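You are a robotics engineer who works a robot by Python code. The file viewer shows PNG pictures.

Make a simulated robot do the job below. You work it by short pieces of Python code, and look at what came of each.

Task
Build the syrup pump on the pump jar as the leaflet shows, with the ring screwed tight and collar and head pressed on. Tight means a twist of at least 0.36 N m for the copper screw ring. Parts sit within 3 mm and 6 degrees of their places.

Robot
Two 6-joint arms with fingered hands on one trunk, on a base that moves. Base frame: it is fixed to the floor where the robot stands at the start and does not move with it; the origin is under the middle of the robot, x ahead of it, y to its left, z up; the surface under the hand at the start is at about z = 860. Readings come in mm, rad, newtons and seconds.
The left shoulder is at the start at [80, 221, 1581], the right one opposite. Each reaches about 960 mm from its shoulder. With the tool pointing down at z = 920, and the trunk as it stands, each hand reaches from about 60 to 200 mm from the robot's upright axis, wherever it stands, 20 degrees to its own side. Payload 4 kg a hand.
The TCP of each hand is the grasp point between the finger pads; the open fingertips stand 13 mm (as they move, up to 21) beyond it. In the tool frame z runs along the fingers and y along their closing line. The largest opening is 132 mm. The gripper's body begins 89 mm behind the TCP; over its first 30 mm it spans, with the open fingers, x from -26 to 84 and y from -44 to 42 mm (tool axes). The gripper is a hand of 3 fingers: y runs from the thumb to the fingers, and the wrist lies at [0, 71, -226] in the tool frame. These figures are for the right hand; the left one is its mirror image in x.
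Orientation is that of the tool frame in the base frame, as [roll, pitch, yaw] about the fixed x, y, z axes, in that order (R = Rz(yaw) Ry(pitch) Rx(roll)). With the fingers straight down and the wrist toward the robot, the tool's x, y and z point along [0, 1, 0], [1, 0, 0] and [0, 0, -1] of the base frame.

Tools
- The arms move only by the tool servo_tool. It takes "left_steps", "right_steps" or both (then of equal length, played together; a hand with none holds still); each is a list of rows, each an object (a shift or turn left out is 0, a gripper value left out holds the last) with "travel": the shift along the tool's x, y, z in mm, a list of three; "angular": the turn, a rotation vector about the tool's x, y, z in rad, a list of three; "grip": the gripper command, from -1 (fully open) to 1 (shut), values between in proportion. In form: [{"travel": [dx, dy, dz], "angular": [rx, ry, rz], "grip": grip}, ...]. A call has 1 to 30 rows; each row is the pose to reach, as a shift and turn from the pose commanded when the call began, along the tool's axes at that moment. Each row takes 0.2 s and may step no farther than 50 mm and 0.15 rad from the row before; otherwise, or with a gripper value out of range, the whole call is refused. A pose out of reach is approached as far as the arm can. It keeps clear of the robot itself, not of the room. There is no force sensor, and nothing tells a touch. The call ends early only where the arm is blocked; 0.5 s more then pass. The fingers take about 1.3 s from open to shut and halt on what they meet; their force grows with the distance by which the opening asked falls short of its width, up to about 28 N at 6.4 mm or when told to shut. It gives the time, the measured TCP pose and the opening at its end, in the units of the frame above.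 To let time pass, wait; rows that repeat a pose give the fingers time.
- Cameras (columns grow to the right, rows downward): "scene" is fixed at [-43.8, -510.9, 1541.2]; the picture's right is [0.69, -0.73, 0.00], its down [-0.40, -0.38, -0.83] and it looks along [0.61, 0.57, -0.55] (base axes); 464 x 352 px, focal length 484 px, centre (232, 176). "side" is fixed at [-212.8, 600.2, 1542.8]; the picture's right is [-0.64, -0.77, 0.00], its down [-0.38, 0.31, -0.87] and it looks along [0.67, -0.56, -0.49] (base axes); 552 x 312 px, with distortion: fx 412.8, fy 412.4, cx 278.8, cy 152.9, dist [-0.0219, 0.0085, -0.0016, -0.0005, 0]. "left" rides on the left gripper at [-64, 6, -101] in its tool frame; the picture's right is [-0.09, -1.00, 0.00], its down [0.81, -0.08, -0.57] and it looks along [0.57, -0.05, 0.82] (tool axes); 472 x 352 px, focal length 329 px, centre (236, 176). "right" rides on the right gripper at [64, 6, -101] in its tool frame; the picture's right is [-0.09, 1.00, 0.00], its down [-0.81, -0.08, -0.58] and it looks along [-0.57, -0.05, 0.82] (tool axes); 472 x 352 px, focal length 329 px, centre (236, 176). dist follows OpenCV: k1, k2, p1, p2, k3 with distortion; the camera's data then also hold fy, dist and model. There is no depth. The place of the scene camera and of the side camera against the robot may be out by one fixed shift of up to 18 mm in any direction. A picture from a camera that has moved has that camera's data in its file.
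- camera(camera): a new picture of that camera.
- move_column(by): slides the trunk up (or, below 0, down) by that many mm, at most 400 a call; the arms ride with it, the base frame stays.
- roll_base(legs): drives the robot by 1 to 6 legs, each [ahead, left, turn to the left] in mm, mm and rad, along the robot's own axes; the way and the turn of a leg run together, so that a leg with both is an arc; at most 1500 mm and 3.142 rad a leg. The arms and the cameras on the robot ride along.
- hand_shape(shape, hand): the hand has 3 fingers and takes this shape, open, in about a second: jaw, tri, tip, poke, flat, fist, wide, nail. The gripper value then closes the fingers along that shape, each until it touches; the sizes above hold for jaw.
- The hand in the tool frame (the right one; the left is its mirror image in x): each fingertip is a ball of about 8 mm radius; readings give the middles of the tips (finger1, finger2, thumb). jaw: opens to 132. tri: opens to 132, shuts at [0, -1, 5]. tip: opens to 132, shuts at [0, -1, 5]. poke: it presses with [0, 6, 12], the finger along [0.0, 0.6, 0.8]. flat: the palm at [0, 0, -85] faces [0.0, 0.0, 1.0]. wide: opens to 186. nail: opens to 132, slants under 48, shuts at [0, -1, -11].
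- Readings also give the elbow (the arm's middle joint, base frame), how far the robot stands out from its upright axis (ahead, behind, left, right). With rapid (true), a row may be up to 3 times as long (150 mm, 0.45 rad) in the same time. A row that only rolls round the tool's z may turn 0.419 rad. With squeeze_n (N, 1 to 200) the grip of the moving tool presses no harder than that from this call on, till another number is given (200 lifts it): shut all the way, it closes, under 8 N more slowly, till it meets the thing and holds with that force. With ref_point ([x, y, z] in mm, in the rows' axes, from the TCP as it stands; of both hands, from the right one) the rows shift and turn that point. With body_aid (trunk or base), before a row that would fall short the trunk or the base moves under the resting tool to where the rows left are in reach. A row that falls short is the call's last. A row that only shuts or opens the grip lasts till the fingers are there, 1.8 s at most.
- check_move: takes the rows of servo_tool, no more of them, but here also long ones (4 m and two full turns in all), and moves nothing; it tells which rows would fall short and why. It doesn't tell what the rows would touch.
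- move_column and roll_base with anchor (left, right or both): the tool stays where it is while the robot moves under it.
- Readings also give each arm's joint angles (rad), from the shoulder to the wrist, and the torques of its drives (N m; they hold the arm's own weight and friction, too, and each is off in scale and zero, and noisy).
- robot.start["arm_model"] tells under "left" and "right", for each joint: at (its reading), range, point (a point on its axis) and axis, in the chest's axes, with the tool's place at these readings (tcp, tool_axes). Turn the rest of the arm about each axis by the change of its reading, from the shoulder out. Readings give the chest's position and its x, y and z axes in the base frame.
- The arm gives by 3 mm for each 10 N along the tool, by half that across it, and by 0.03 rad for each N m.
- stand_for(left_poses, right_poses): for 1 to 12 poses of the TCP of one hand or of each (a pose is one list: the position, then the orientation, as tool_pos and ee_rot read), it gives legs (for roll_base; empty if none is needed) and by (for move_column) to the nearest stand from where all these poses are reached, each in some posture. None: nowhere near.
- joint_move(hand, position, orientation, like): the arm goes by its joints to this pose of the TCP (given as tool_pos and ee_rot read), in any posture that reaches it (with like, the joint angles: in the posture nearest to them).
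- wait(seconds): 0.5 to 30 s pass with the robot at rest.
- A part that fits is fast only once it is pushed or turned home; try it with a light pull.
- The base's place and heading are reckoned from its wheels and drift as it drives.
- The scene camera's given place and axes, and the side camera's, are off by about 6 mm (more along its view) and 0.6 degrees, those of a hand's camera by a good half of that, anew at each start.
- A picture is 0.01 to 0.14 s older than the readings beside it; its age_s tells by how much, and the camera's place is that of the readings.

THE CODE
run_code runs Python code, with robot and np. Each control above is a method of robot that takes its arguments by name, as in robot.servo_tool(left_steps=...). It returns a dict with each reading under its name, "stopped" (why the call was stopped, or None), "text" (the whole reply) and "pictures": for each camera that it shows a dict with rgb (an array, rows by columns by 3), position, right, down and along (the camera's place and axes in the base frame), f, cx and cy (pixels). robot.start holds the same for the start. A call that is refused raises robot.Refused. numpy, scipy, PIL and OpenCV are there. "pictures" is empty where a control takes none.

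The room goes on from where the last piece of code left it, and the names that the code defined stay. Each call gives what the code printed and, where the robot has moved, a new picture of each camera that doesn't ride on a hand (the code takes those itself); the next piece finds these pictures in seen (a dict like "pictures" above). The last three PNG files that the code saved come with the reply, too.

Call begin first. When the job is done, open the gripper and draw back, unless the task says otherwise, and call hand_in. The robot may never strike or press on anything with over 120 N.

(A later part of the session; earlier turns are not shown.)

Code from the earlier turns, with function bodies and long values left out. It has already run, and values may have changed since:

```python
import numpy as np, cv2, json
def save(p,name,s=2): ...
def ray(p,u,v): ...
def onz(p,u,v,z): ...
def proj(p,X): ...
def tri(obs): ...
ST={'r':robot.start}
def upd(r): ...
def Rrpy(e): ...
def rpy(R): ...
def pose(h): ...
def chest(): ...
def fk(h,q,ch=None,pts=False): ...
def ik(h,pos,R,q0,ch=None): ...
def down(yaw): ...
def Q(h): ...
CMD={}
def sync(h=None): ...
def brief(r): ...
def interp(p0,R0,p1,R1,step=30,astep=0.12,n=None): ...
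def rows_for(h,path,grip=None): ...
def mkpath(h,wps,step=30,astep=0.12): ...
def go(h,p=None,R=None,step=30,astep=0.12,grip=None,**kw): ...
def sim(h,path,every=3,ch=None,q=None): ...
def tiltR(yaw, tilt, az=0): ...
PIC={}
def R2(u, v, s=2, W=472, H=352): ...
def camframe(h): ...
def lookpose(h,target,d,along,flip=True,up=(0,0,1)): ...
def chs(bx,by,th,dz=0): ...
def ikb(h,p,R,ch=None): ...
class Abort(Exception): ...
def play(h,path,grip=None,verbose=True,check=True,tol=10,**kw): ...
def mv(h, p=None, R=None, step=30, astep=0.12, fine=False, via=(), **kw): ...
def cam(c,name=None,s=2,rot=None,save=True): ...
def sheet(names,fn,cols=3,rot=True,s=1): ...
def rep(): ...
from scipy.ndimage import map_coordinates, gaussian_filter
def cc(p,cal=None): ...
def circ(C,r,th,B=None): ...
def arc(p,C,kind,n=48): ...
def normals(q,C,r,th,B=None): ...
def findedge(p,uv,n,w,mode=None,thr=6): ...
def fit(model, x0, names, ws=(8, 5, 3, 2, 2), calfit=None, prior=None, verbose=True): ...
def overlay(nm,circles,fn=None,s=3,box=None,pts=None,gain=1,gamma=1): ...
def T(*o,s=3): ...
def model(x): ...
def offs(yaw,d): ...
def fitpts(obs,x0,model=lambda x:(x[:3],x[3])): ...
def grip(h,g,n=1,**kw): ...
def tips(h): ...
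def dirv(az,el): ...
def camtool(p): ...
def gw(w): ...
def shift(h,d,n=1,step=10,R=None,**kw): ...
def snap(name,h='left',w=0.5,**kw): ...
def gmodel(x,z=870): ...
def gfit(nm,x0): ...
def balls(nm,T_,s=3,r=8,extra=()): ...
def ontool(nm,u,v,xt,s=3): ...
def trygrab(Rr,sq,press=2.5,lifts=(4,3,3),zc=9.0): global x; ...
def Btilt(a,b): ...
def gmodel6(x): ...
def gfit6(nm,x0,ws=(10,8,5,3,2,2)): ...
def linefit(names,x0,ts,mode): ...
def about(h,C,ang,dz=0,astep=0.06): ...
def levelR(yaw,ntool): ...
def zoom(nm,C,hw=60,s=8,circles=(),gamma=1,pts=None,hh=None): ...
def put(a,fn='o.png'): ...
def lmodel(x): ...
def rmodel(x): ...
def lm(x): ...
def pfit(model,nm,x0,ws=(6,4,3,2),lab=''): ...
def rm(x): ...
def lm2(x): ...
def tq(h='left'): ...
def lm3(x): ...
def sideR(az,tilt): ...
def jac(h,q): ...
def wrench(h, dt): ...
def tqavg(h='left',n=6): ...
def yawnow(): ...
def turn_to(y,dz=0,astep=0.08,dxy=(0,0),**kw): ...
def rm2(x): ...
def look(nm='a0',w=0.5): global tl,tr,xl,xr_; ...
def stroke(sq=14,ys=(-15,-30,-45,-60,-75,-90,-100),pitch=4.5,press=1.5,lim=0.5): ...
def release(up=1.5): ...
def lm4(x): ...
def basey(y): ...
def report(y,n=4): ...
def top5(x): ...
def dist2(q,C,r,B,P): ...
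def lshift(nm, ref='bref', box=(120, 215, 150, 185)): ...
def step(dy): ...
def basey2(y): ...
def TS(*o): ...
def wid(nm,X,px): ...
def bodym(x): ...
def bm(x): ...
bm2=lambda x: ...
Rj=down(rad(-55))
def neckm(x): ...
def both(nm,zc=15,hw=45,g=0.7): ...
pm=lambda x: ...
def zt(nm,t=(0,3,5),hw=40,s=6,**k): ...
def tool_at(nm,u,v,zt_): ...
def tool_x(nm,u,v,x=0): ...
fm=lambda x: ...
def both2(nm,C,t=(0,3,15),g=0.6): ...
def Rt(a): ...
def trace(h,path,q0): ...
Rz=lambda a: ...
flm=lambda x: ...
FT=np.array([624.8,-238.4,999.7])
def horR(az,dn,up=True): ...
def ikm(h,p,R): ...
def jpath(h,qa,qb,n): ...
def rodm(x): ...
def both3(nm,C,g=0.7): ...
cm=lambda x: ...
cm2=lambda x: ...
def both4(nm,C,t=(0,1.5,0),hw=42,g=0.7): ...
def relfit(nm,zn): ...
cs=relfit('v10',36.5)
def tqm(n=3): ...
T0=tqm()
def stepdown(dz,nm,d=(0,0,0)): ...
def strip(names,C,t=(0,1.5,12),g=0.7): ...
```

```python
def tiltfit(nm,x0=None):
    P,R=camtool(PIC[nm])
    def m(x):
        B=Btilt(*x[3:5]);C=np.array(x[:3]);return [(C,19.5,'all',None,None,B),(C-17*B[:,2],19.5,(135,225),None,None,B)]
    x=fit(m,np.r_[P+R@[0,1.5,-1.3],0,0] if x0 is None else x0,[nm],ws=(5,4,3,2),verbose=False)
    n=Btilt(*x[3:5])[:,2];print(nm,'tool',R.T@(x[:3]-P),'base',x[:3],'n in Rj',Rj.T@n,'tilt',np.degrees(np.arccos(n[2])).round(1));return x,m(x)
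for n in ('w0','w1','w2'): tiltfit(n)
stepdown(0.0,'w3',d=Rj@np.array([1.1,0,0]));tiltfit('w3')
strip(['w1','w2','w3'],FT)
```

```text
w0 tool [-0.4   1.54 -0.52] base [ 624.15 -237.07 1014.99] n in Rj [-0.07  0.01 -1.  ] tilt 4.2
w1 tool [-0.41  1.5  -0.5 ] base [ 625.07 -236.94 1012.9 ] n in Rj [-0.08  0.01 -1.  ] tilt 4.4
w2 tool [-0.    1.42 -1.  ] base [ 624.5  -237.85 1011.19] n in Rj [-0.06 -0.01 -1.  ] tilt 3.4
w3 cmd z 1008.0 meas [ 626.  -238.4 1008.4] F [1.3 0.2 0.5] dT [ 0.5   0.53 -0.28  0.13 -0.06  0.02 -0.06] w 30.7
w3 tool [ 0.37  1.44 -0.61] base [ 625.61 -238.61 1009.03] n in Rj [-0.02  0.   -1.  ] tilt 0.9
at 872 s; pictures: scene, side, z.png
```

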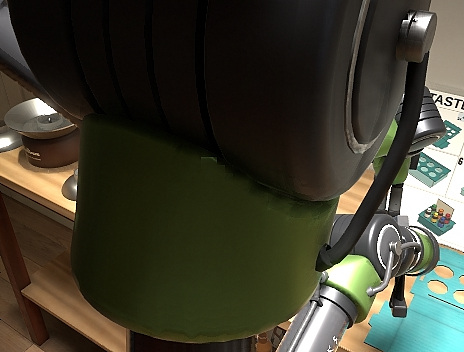

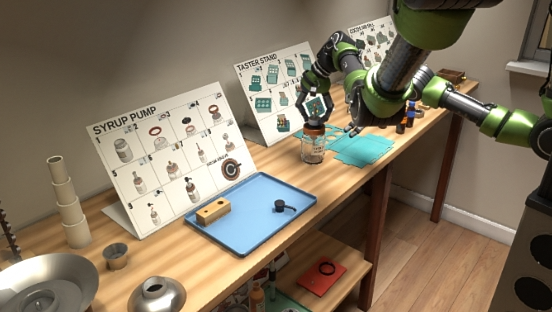

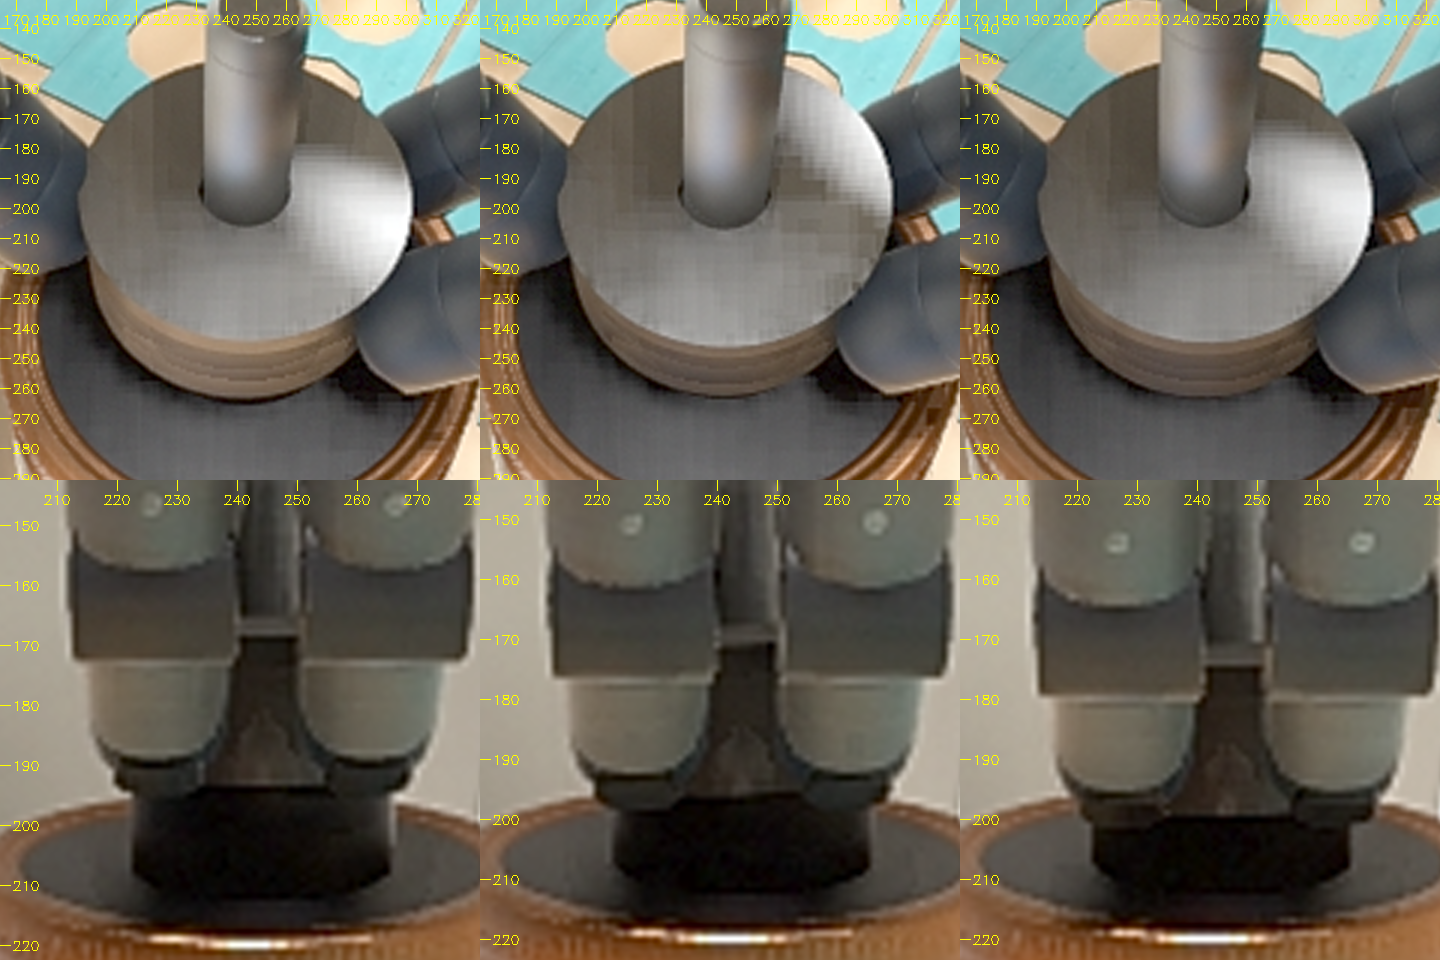

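```python
for k in range(4,7): stepdown(2,f'w{k}');tiltfit(f'w{k}')
strip(['w4','w5','w6'],FT)
```

```text
w4 cmd z 1006.0 meas [ 626.4 -238.2 1006.7] F [-2.5  2.   1.7] dT [ 0.1   0.09 -0.14  0.62 -0.02 -0.   -0.05] w 29.3
w4 tool [ 0.31  1.51 -0.85] base [ 625.62 -238.81 1007.67] n in Rj [-0.02  0.01 -1.  ] tilt 1.1
w5 cmd z 1004.0 meas [ 627.5 -236.6 1005.4] F [ 0.7 -0.6 -2.9] dT [-0.12 -1.4  -0.17 -0.98  0.32  0.03  0.04] w 28.7
w5 tool [ 0.17  2.91 -3.71] base [ 624.47 -237.94 1010.27] n in Rj [-0.03  0.05 -1.  ] tilt 3.3
w6 cmd z 1002.0 meas [ 626.7 -237.  1004.4] F [ 0.8 -0.9 -4.5] dT [-0.21 -2.3   0.26 -1.55  0.46  0.02  0.08] w 28.7
w6 tool [ 0.18  3.02 -3.81] base [ 623.8  -239.54 1008.69] n in Rj [-0.03  0.05 -1.  ] tilt 3.4
at 879 s; pictures: scene, side, z.png
```

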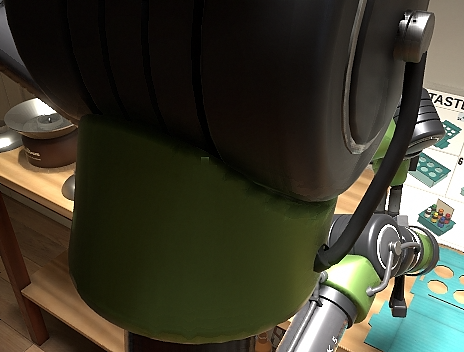

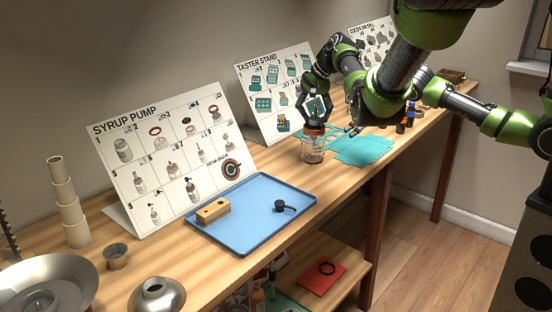

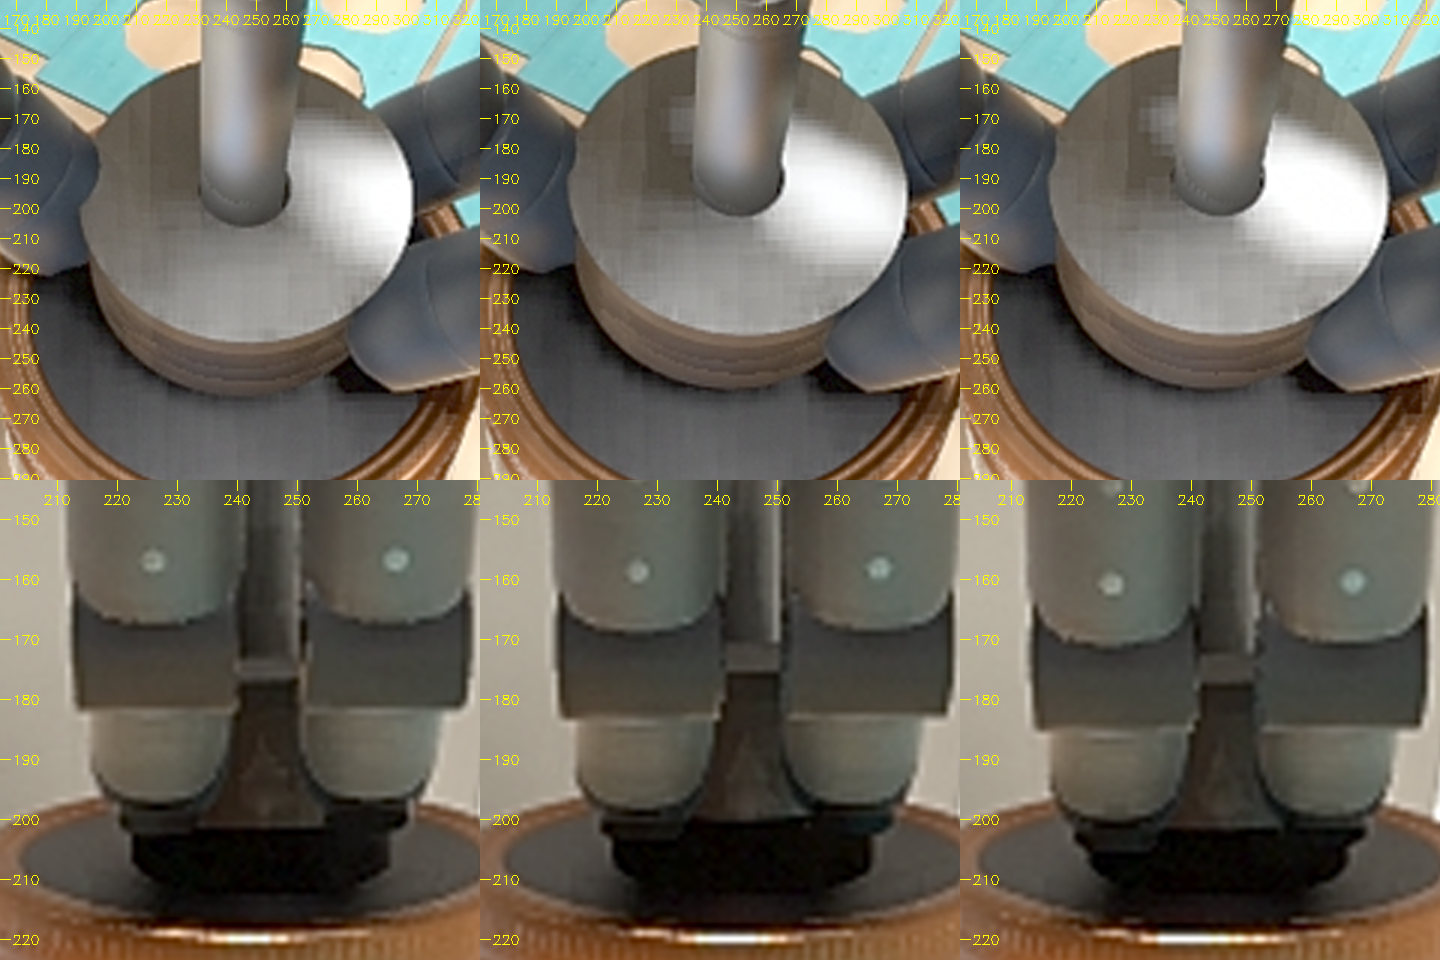

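```python
sheet(['w4','w4r','w6','w6r'],'z.png',cols=2,s=2)
print(tips('left'))
```

```text
[[-11.2  22.    5.5]
 [ 12.3  21.9   5.2]
 [  0.1 -20.    3.1]]
at 879 s; pictures: z.png
```

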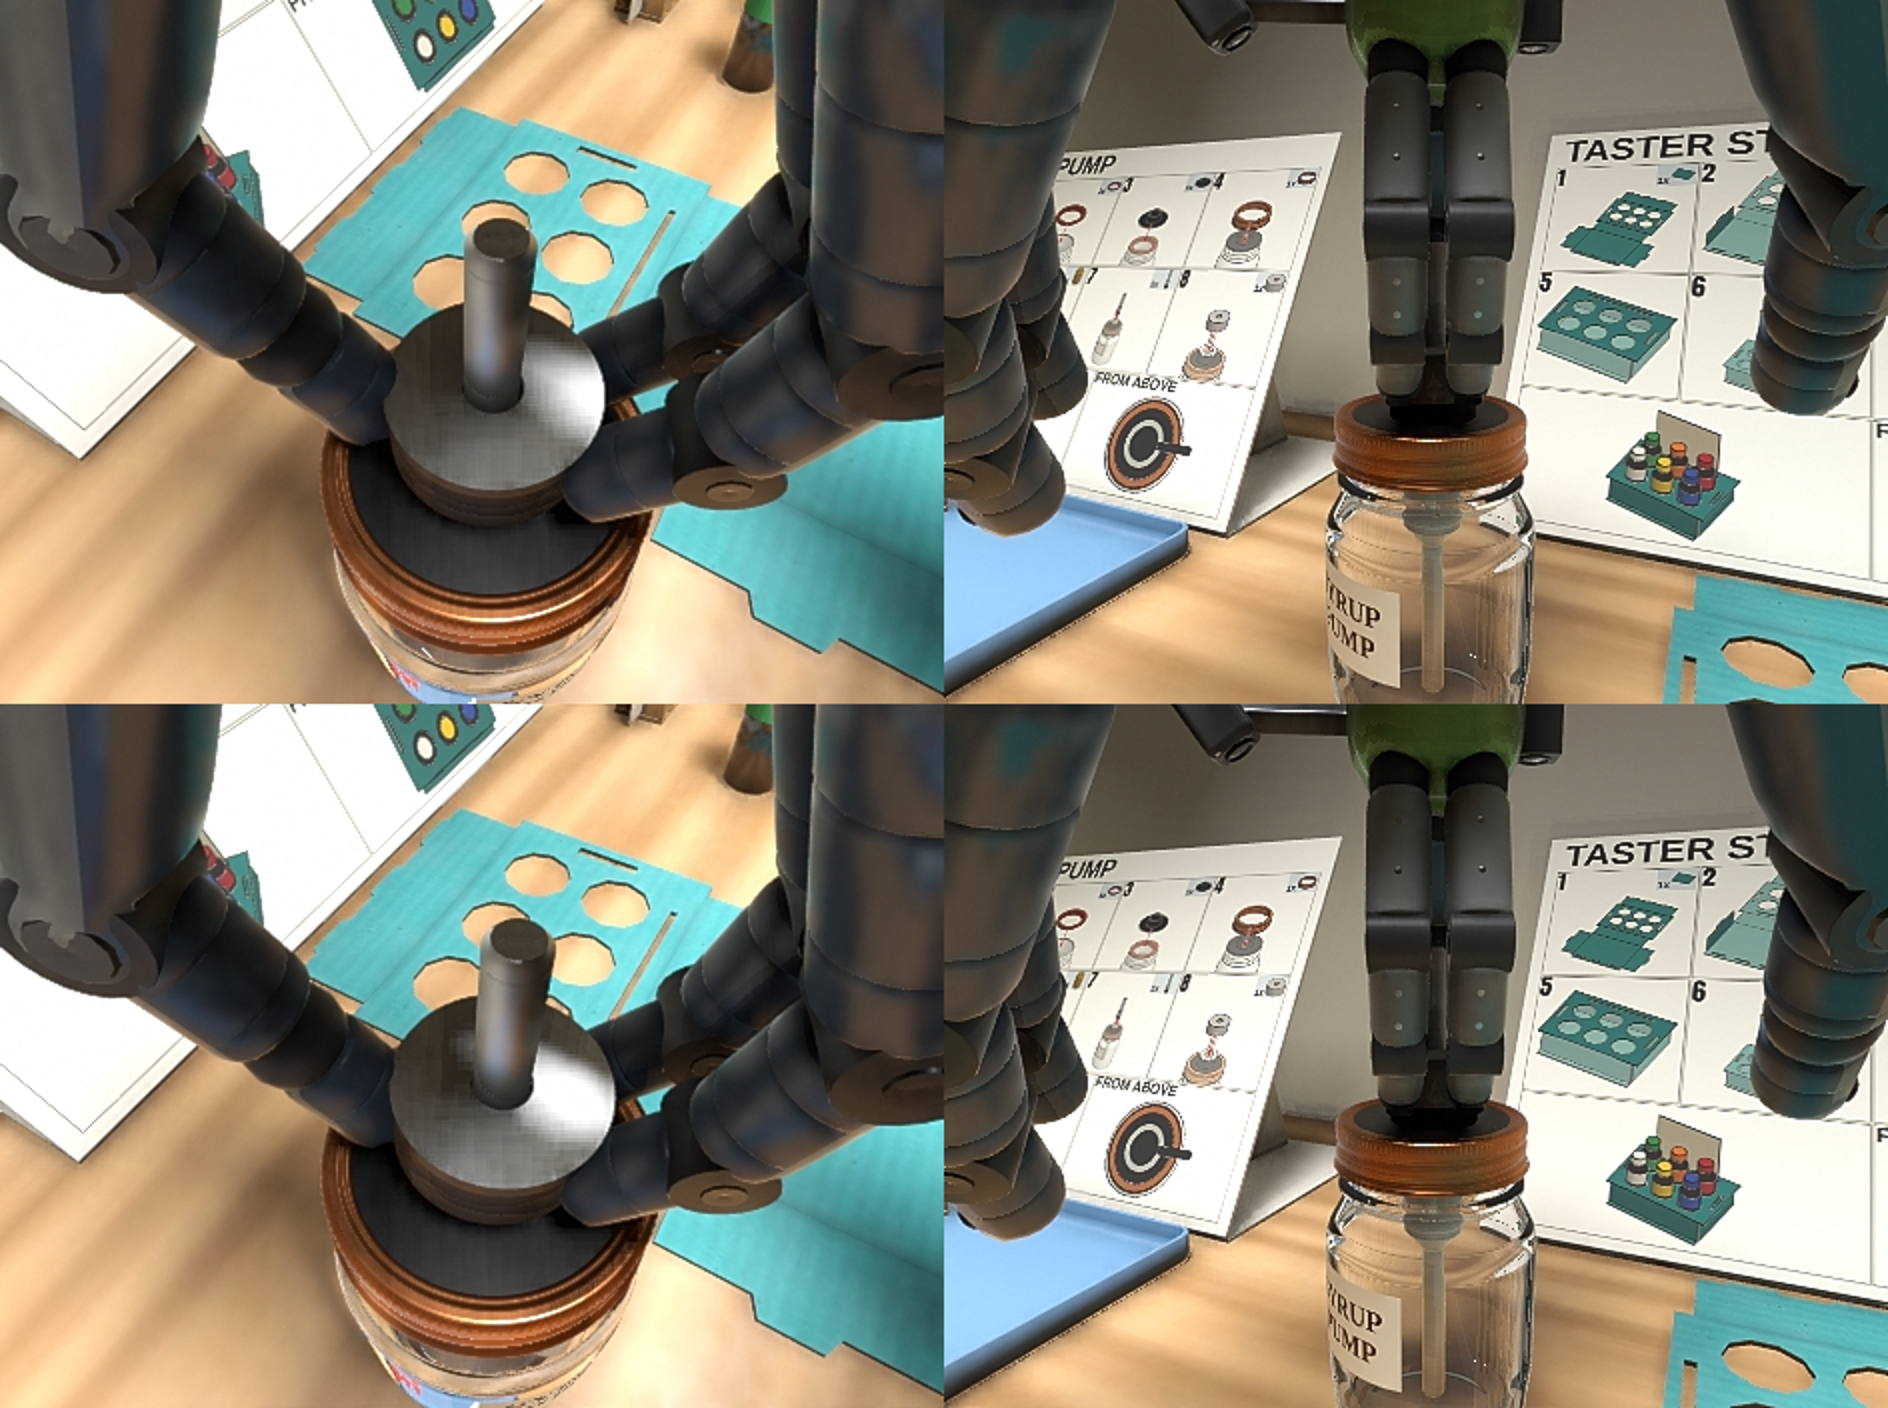

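```python
shift('left',[0,0,2],step=1,verbose=False)
r=grip('left',gw(38),n=2,squeeze_n=8);r=grip('left',gw(52),n=1)
shift('left',[0,0,30],step=6)
snap('w7');cam('right','w7r',save=False)
a=zt('w7',(0,1.5,35),hw=70,s=6);b=zoom('w7r',FT+[0,0,10],hw=42,s=10,gamma=0.6)
put(np.hstack([a,b]),'z.png')
```

```text
left at [ 626.3 -238.  1035. ] rpy [179.97   0.06 -55.  ] err [-0.09 -0.47  1.  ] aerr [ 0.03  0.06 -0.  ] w 52.2 t 887.9
at 888 s; pictures: scene, side, z.png
```

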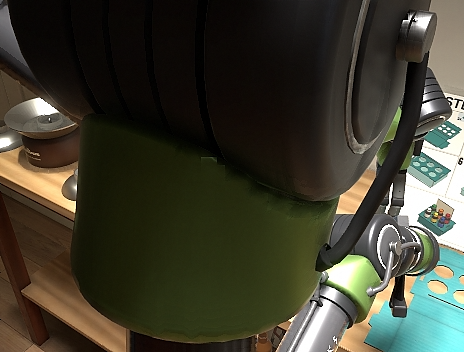

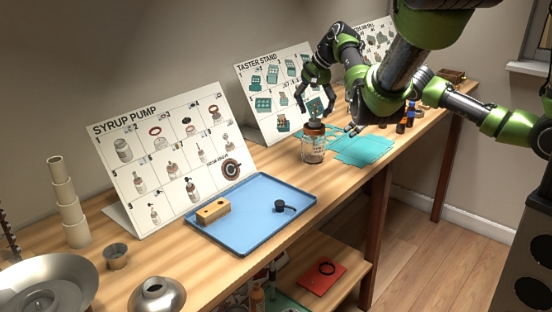

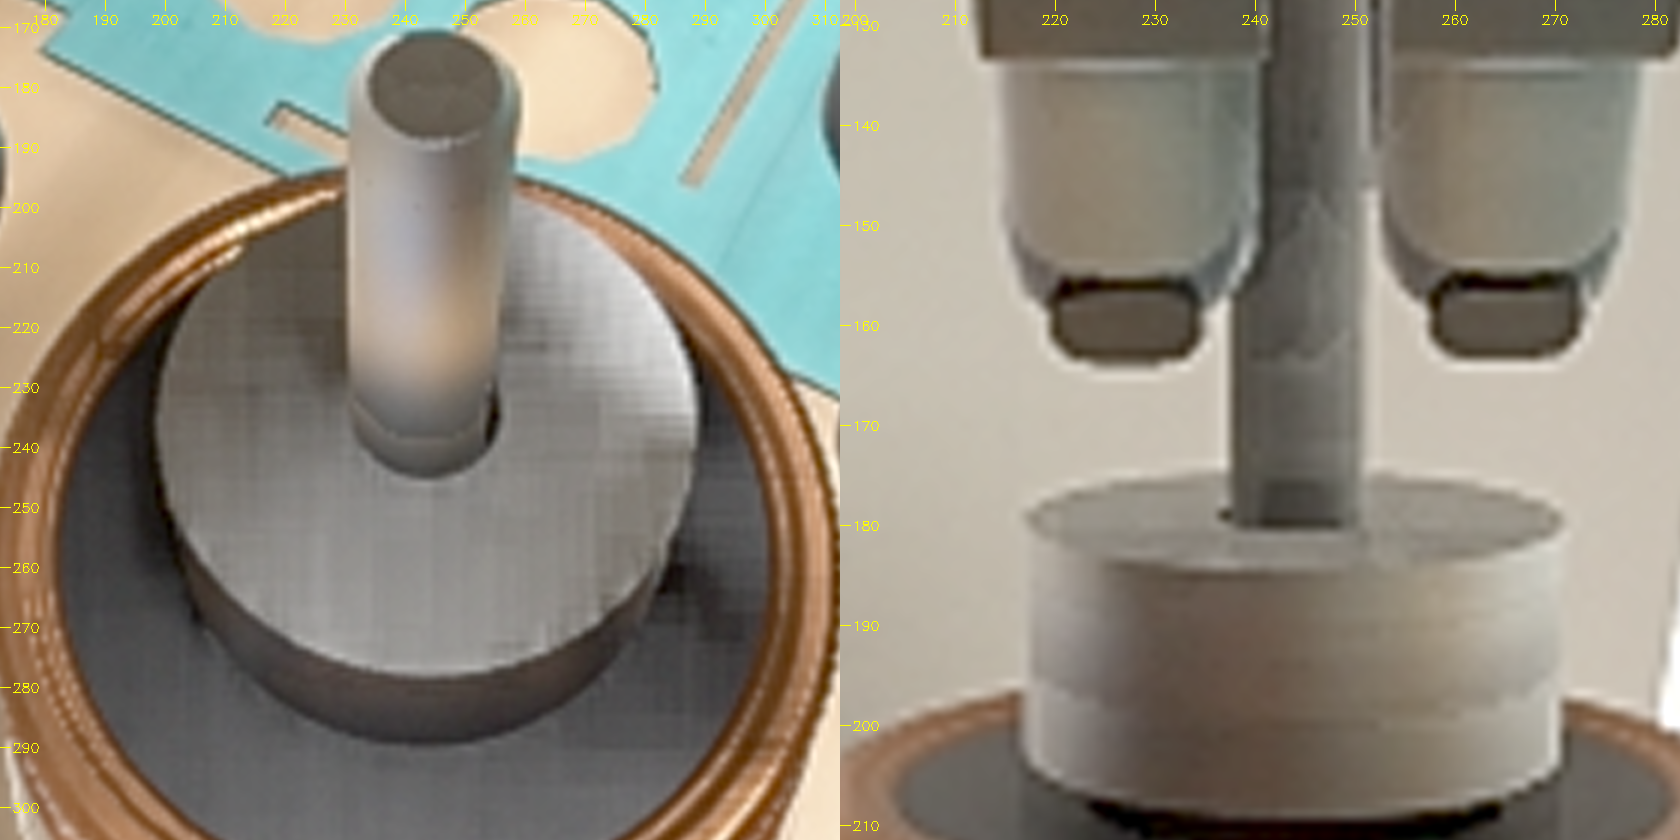

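```python
P,R=camtool(PIC['w7'])
ctm=lambda x:[(np.array(x[:3]),19.5,(50,310),None)]
x,t=pfit(ctm,'w7',np.r_[FT[:2],1003.1])
d=np.array([t[0]*0,t[1]-3.0,0]);print(d)
shift('left',Rj@d+[0,0,-5],step=2.5)
r=grip('left',gw(14),n=2,squeeze_n=3);r=grip('left',gw(6),n=2,squeeze_n=3);print(r['left_gripper_width'],tips('left'))
both4('w8',FT+[0,0,10],t=(0,2,15),hw=70,g=0.6)
```

```text
w7  [ 623.75 -239.59 1003.69] tool [-0.01  1.53 31.89]
[-0.   -1.47  0.  ]
left at [ 626.  -236.8 1029.4] rpy [179.97   0.17 -55.  ] err [-1.6  -0.11  0.4 ] aerr [ 0.12  0.13 -0.  ] w 52.2 t 889.3
7.5 [[-12.   11.8   4.4]
 [ 12.1  10.    5.3]
 [ -0.1 -10.1   3.6]]
at 893 s; pictures: scene, side, z.png
```

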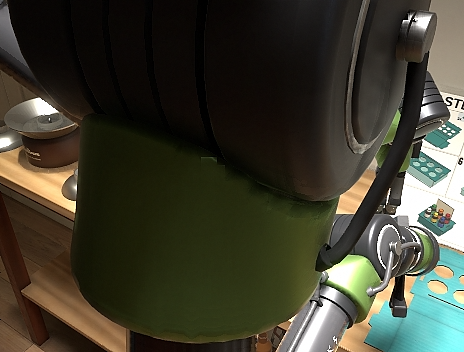

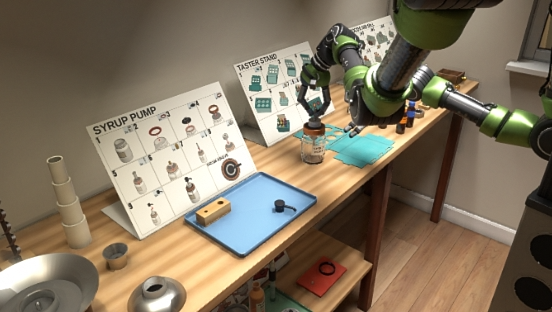

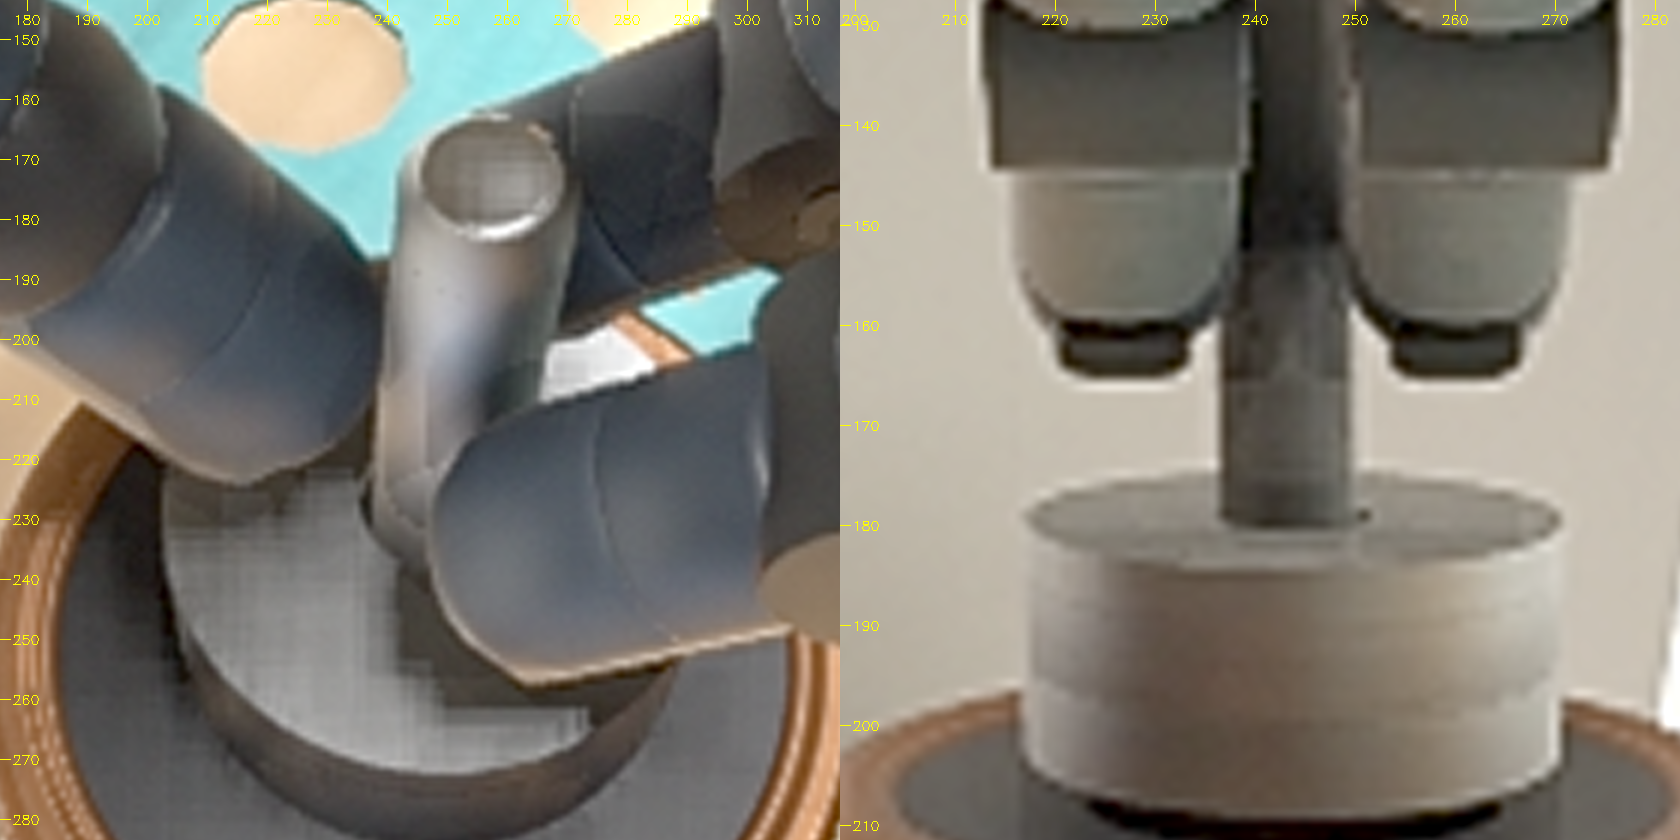

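```python
r=grip('left',gw(7),n=1,squeeze_n=200)
shift('left',Rj@np.array([0,-0.5,0])+[0,0,-8],step=2)
T0=tqm()
for k in range(4): stepdown(2.5,f'x{k}')
print(tips('left'))
strip(['x0','x1','x2','x3'],FT,t=(0,2,12),g=0.6)
```

```text
left at [ 627.4 -238.  1023.1] rpy [179.97   0.17 -55.  ] err [-0.61 -1.6   2.1 ] aerr [ 0.12  0.13 -0.  ] w 7.4 t 895.1
x0 cmd z 1018.5 meas [ 627.6 -235.7 1020.9] F [-0.3  0.4 -0.4] dT [ 0.05 -0.32 -0.4  -0.07  0.07  0.05  0.01] w 7.4
x1 cmd z 1016.0 meas [ 628.4 -238.  1018.9] F [ 0.3  0.8 -4.4] dT [ 0.47 -2.58 -0.25 -1.46  0.16  0.01  0.08] w 6.7
x2 cmd z 1013.5 meas [ 628.9 -236.8 1016.7] F [-1.7  0.8 -3.8] dT [-0.15 -2.76 -0.1  -1.28  0.34 -0.09  0.08] w 8.0
x3 cmd z 1011.0 meas [ 628.4 -237.4 1017.4] F [  5.6  -2.7 -10.4] dT [ 0.41 -4.16 -0.09 -3.42  0.55  0.3   0.22] w 5.7
[[-11.9   8.8   4.6]
 [ 12.7   8.5   3.8]
 [ -0.6  -9.1   3.4]]
at 905 s; pictures: scene, side, z.png
```

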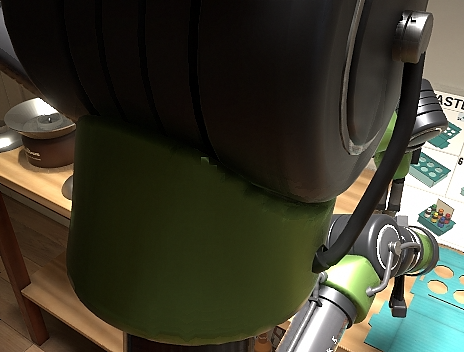

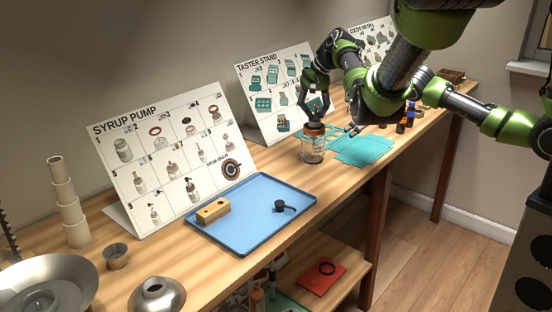

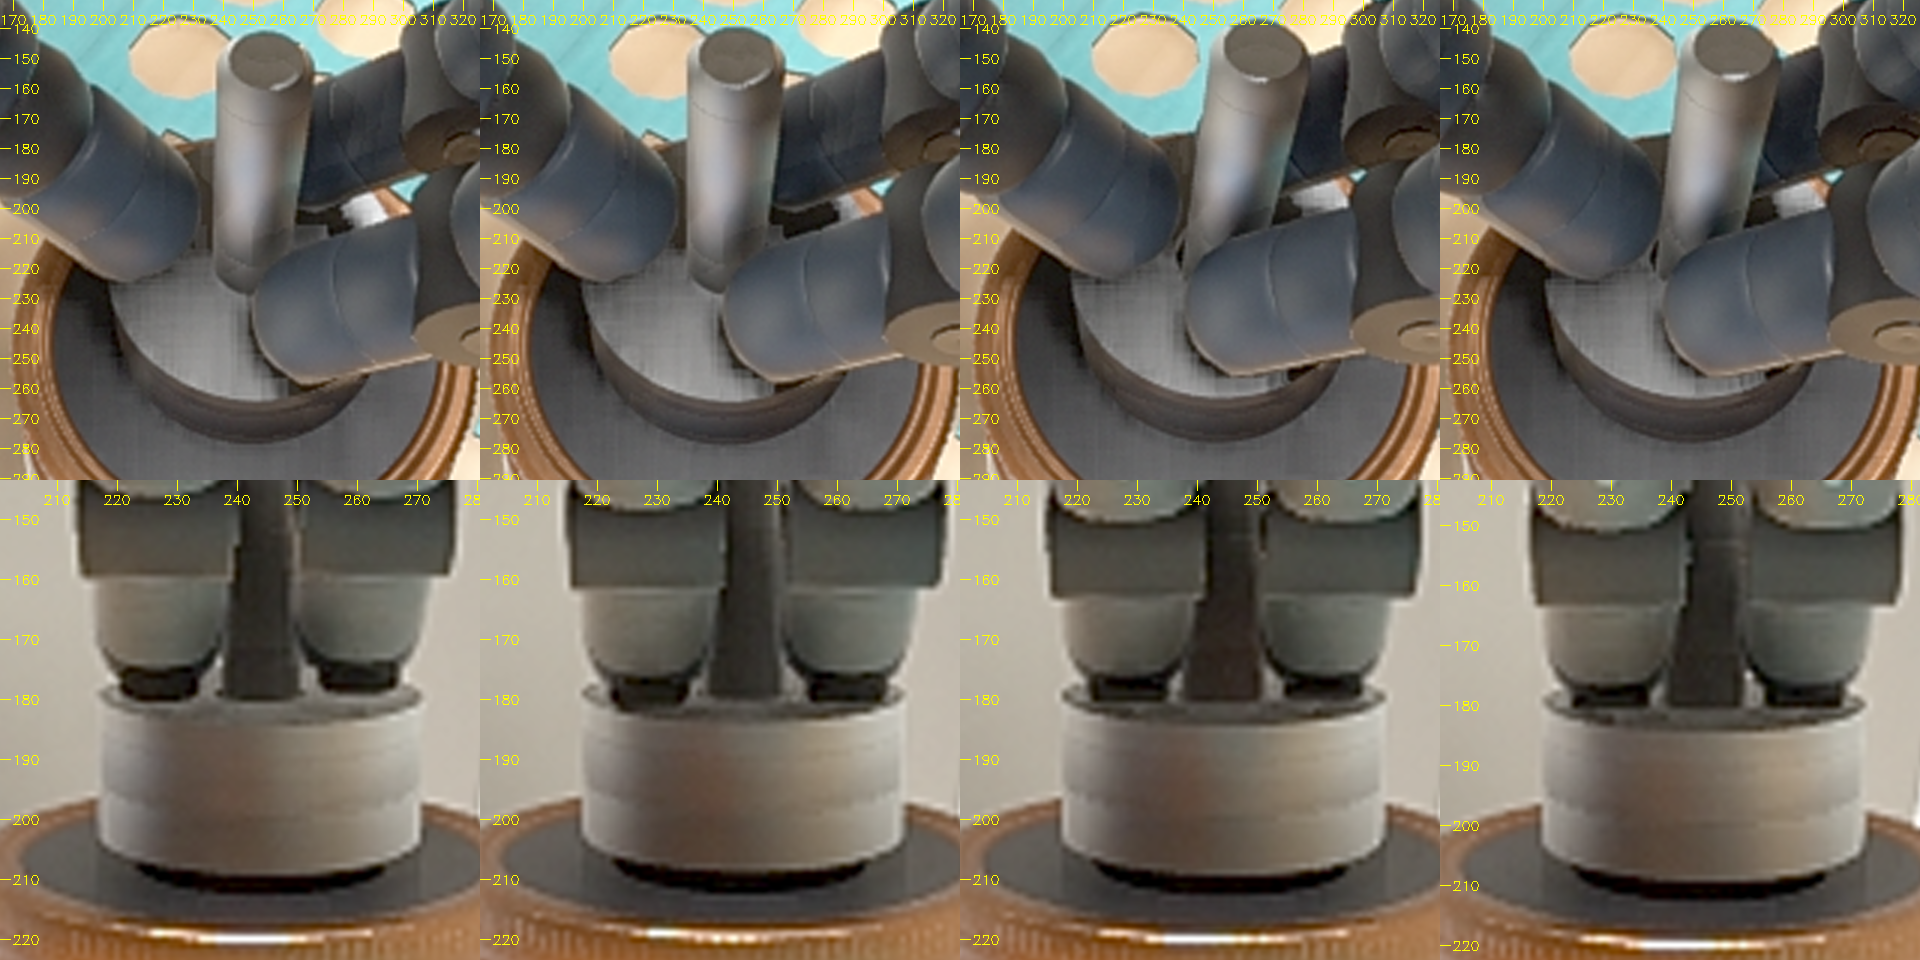

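```python
def prof(nm):
    im=np.asarray(PIC[nm]['rgb']).astype(float)[::-1,::-1].mean(2)
    def edge(v,lo,hi,sg):
        g=np.gradient(gaussian_filter(v,0.6))*sg;i=lo+np.argmax(g[lo:hi]);a,b,c=g[i-1:i+2];return i+0.5*(a-c)/(a-2*b+c)
    row=im[188:195].mean(0)
    l=edge(row,210,226,-1);r=edge(row,264,280,-1 if row[280]<row[264] else 1);c=int(round(l+27))
    col=im[:,c-4:c+5].mean(1)
    bot=edge(col,204,216,-1);ring=edge(col,214,223,1)
    print(nm,f'left {l:.2f} collar bottom {bot:.2f} ring {ring:.2f} gap {ring-bot:.2f}')
for n in ('w7r','w8r','x0r','x1r','x2r','x3r'): prof(n)
for k in range(4,7): stepdown(3,f'x{k}',d=Rj@np.array([-1.0,0,0]));prof(f'x{k}r')
print(tips('left'))
strip(['x3','x4','x5','x6'],FT,t=(0,2,12),g=0.6)
```

```text
w7r left 217.63 collar bottom 209.51 ring 218.87 gap 9.36
w8r left 217.42 collar bottom 209.47 ring 218.87 gap 9.39
x0r left 217.68 collar bottom 209.46 ring 218.88 gap 9.42
x1r left 217.98 collar bottom 208.83 ring 218.62 gap 9.79
x2r left 217.93 collar bottom 209.56 ring 218.92 gap 9.36
x3r left 218.99 collar bottom 209.57 ring 218.91 gap 9.34
x4 cmd z 1008.0 meas [ 628.3 -237.3 1017.2] F [  6.1  -0.5 -17. ] dT [ 1.64 -8.49 -0.3  -5.9   0.44  0.08  0.08] w 6.5
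x4r left 219.00 collar bottom 209.69 ring 218.98 gap 9.29
t: 908.7
left_tool_pos: [628.1, -237.3, 1017.1]
left_ee_rot: [-3.137, -0.004, -0.959]
left_gripper_width: 6.9
left_shape: jaw
left_fingertips: [[-11.9, 8.8, 4.6], [11.9, 6.7, 4.9], [-0.1, -10.0, 2.5]]
left_joint angles: [-0.607, 0.59, 0.0, 1.183, -0.649, -1.499, -1.97]
left_joint torques: [0.48, 7.12, 0.27, 1.85, 0.37, -0.15, 0.1]
left_elbow: [287.3, -83.8, 1209.6]
right_tool_pos: [527.0, -300.0, 1021.7]
right_ee_rot: [-3.056, 0.778, -2.411]
right_gripper_width: 130.7
right_shape: jaw
right_fing
Traceback (most recent call last):
  File "code159", line 11, in <module>
    for k in range(4,7): stepdown(3,f'x{k}',d=Rj@np.array([-1.0,0,0]));prof(f'x{k}r')
                         ~~~~~~~~^^^^^^^^^^^^^^^^^^^^^^^^^^^^^^^^^^^^^
  File "code152", line 8, in stepdown
    shift('left',np.array(d)+[0,0,-dz],step=1.0,verbose=False)
    ~~~~~^^^^^^^^^^^^^^^^^^^^^^^^^^^^^^^^^^^^^^^^^^^^^^^^^^^^^
  File "code22", line 12, in shift
    return play(h,path+[path[-1]]*(n-1),**kw)
  File "code13", line 14, in play
    print(r['text'][:500]);want=CMD[h][0];sync(h);raise Abort(f"stopped={r['stopped']} e={e:.1f} ea={ea:.1f} at {p} wanted {want}")
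                                                  ^^^^^^^^^^^^^^^^^^^^^^^^^^^^^^^^^^^^^^^^^^^^^^^^^^^^^^^^^^^^^^^^^^^^^^^^^^^^^^^^^
Abort: stopped=None e=12.4 ea=0.4 at [ 628.1 -237.3 1017.1] wanted [ 626.86 -234.76 1005.  ]
at 909 s; pictures: scene, side
```

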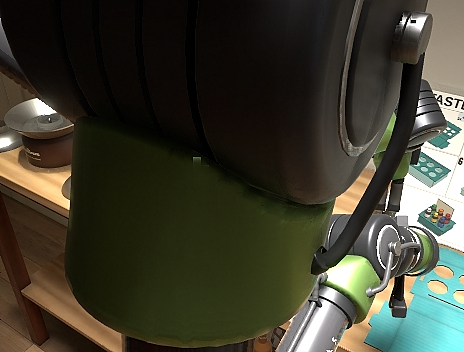

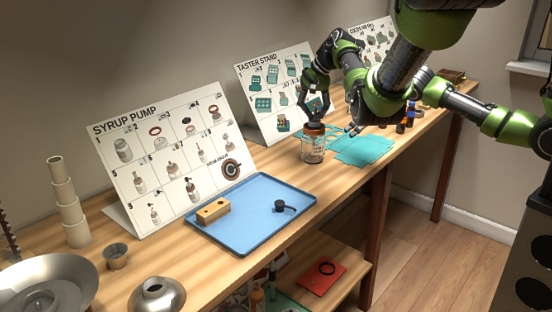

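```python
CMD['left']=(np.array([626.86,-234.76,1005.]),Rj.copy())
Tn=tqm(2);w=wrench('left',Tn-T0);print(w,Tn-T0,pose('left')[0])
cam('left','x5',save=False);cam('right','x5r',save=False);prof('x5r')
strip(['x0','x4','x5'],FT,t=(0,2,12),g=0.6)
```

```text
[  3.21   0.51 -19.73   0.15   0.4    0.11] [  1.29 -11.33  -0.07  -7.26   0.91  -0.47  -0.03] [ 628.1 -237.3 1017. ]
x5r left 219.07 collar bottom 209.71 ring 219.08 gap 9.37
at 910 s; pictures: scene, side, z.png
```

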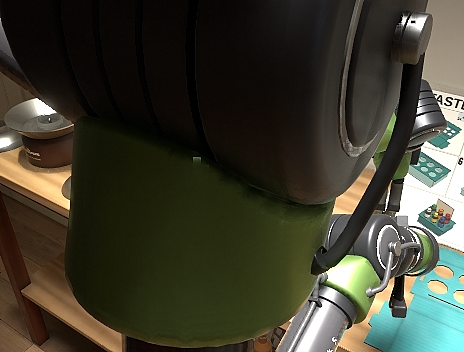

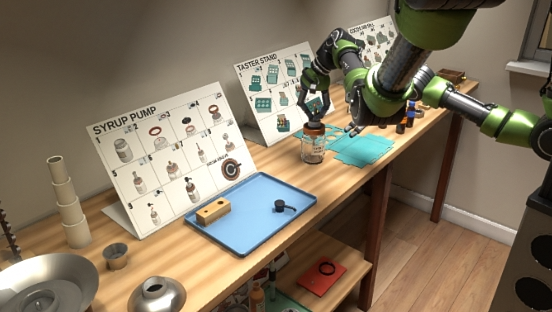

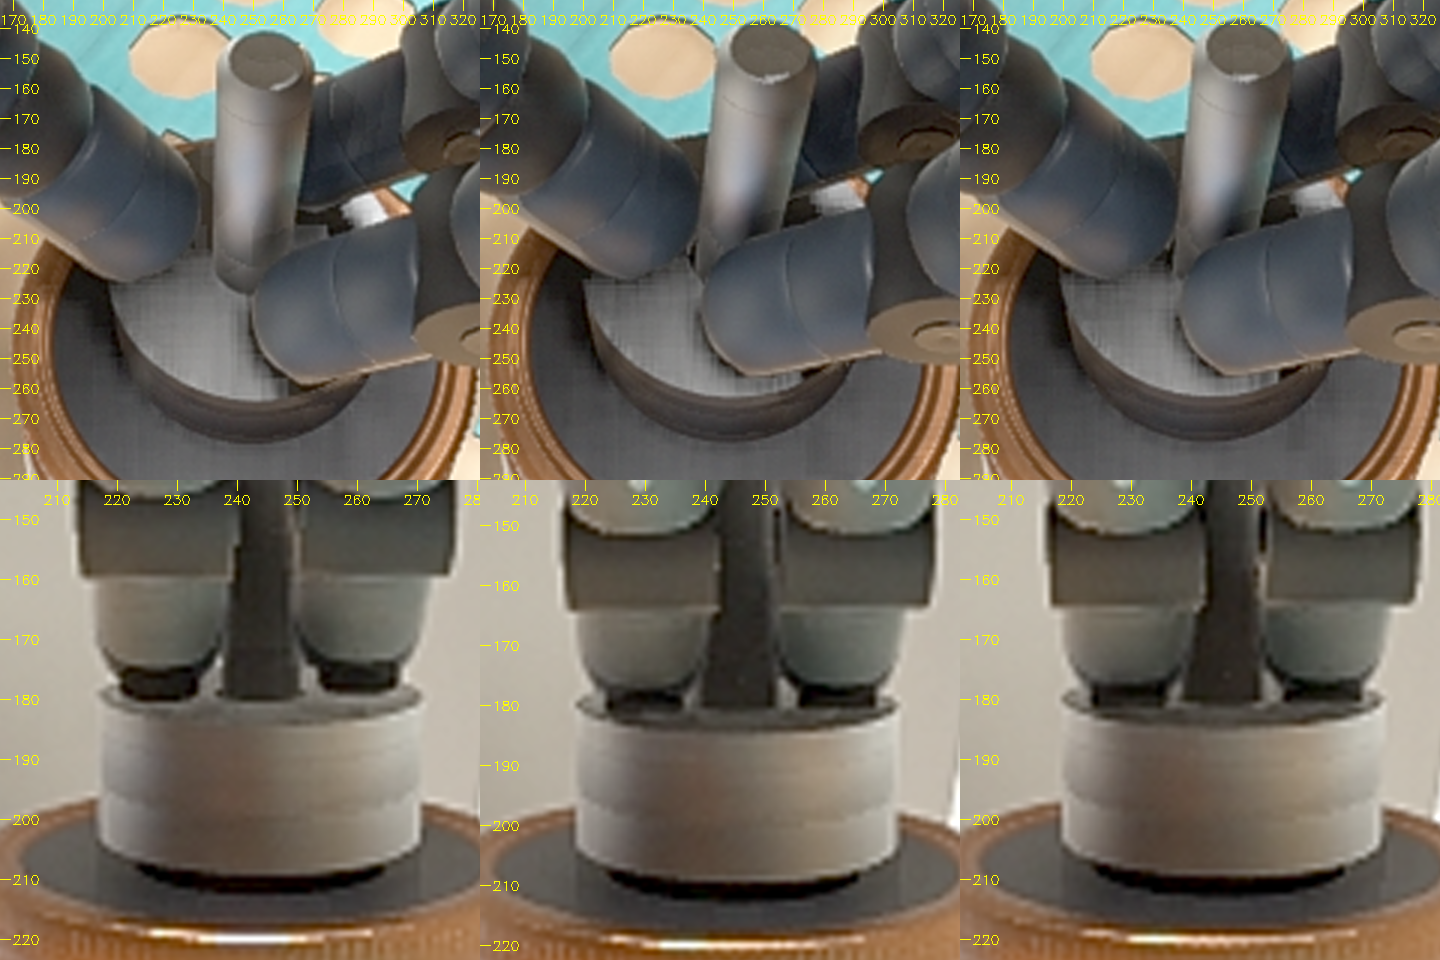

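```python
def stepdown(dz,nm,d=(0,0,0),n=2):
    p,R=CMD['left'];path=interp(p,R,p+np.array(d)+[0,0,-dz],R,1.0,0.1)
    r=upd(robot.servo_tool(left_steps=rows_for('left',path)));CMD['left']=path[-1]
    if r['stopped']: print('STOPPED',r['stopped'],r['text'][:300])
    Tn=tqm(n);w=wrench('left',Tn-T0);cam('left',nm,save=False);cam('right',nm+'r',save=False)
    print(nm,'cmd z',CMD['left'][0][2].round(1),'meas',pose('left')[0],'F',np.round(w[:3],1),'dT',np.round(Tn-T0,2),'w',ST['r']['left_gripper_width'])
    return r['stopped']
for k in range(6,9):
    s=stepdown(3,f'x{k}',d=Rj@np.array([-0.8,0,0]));prof(f'x{k}r')
    if s: break
print(tips('left'))
strip([f'x{j}' for j in range(5,k+1)],FT,t=(0,2,12),g=0.6)
```

```text
x6 cmd z 1002.0 meas [ 629.4 -237.  1016.1] F [  1.7   0.8 -25.4] dT [  0.98 -15.4   -0.29  -9.58   1.34  -0.9   -0.12] w 6.7
x6r left 218.89 collar bottom 209.94 ring 219.67 gap 9.74
x7 cmd z 999.0 meas [ 629.7 -237.  1015.9] F [  4.6  -1.1 -31.2] dT [  0.93 -17.57  -0.05 -11.34   1.71  -0.6    0.06] w 7.8
x7r left 220.03 collar bottom 210.52 ring 219.91 gap 9.39
x8 cmd z 996.0 meas [ 628.5 -235.8 1016.1] F [  2.3   2.7 -34.8] dT [  2.09 -21.41  -0.57 -13.19   1.61  -1.27  -0.28] w 7.3
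x8r left 219.63 collar bottom 210.46 ring 219.91 gap 9.45
[[-11.9   8.8   4.6]
 [ 11.9   6.7   4.9]
 [ -0.2  -9.4   1.8]]
at 917 s; pictures: scene, side, z.png
```

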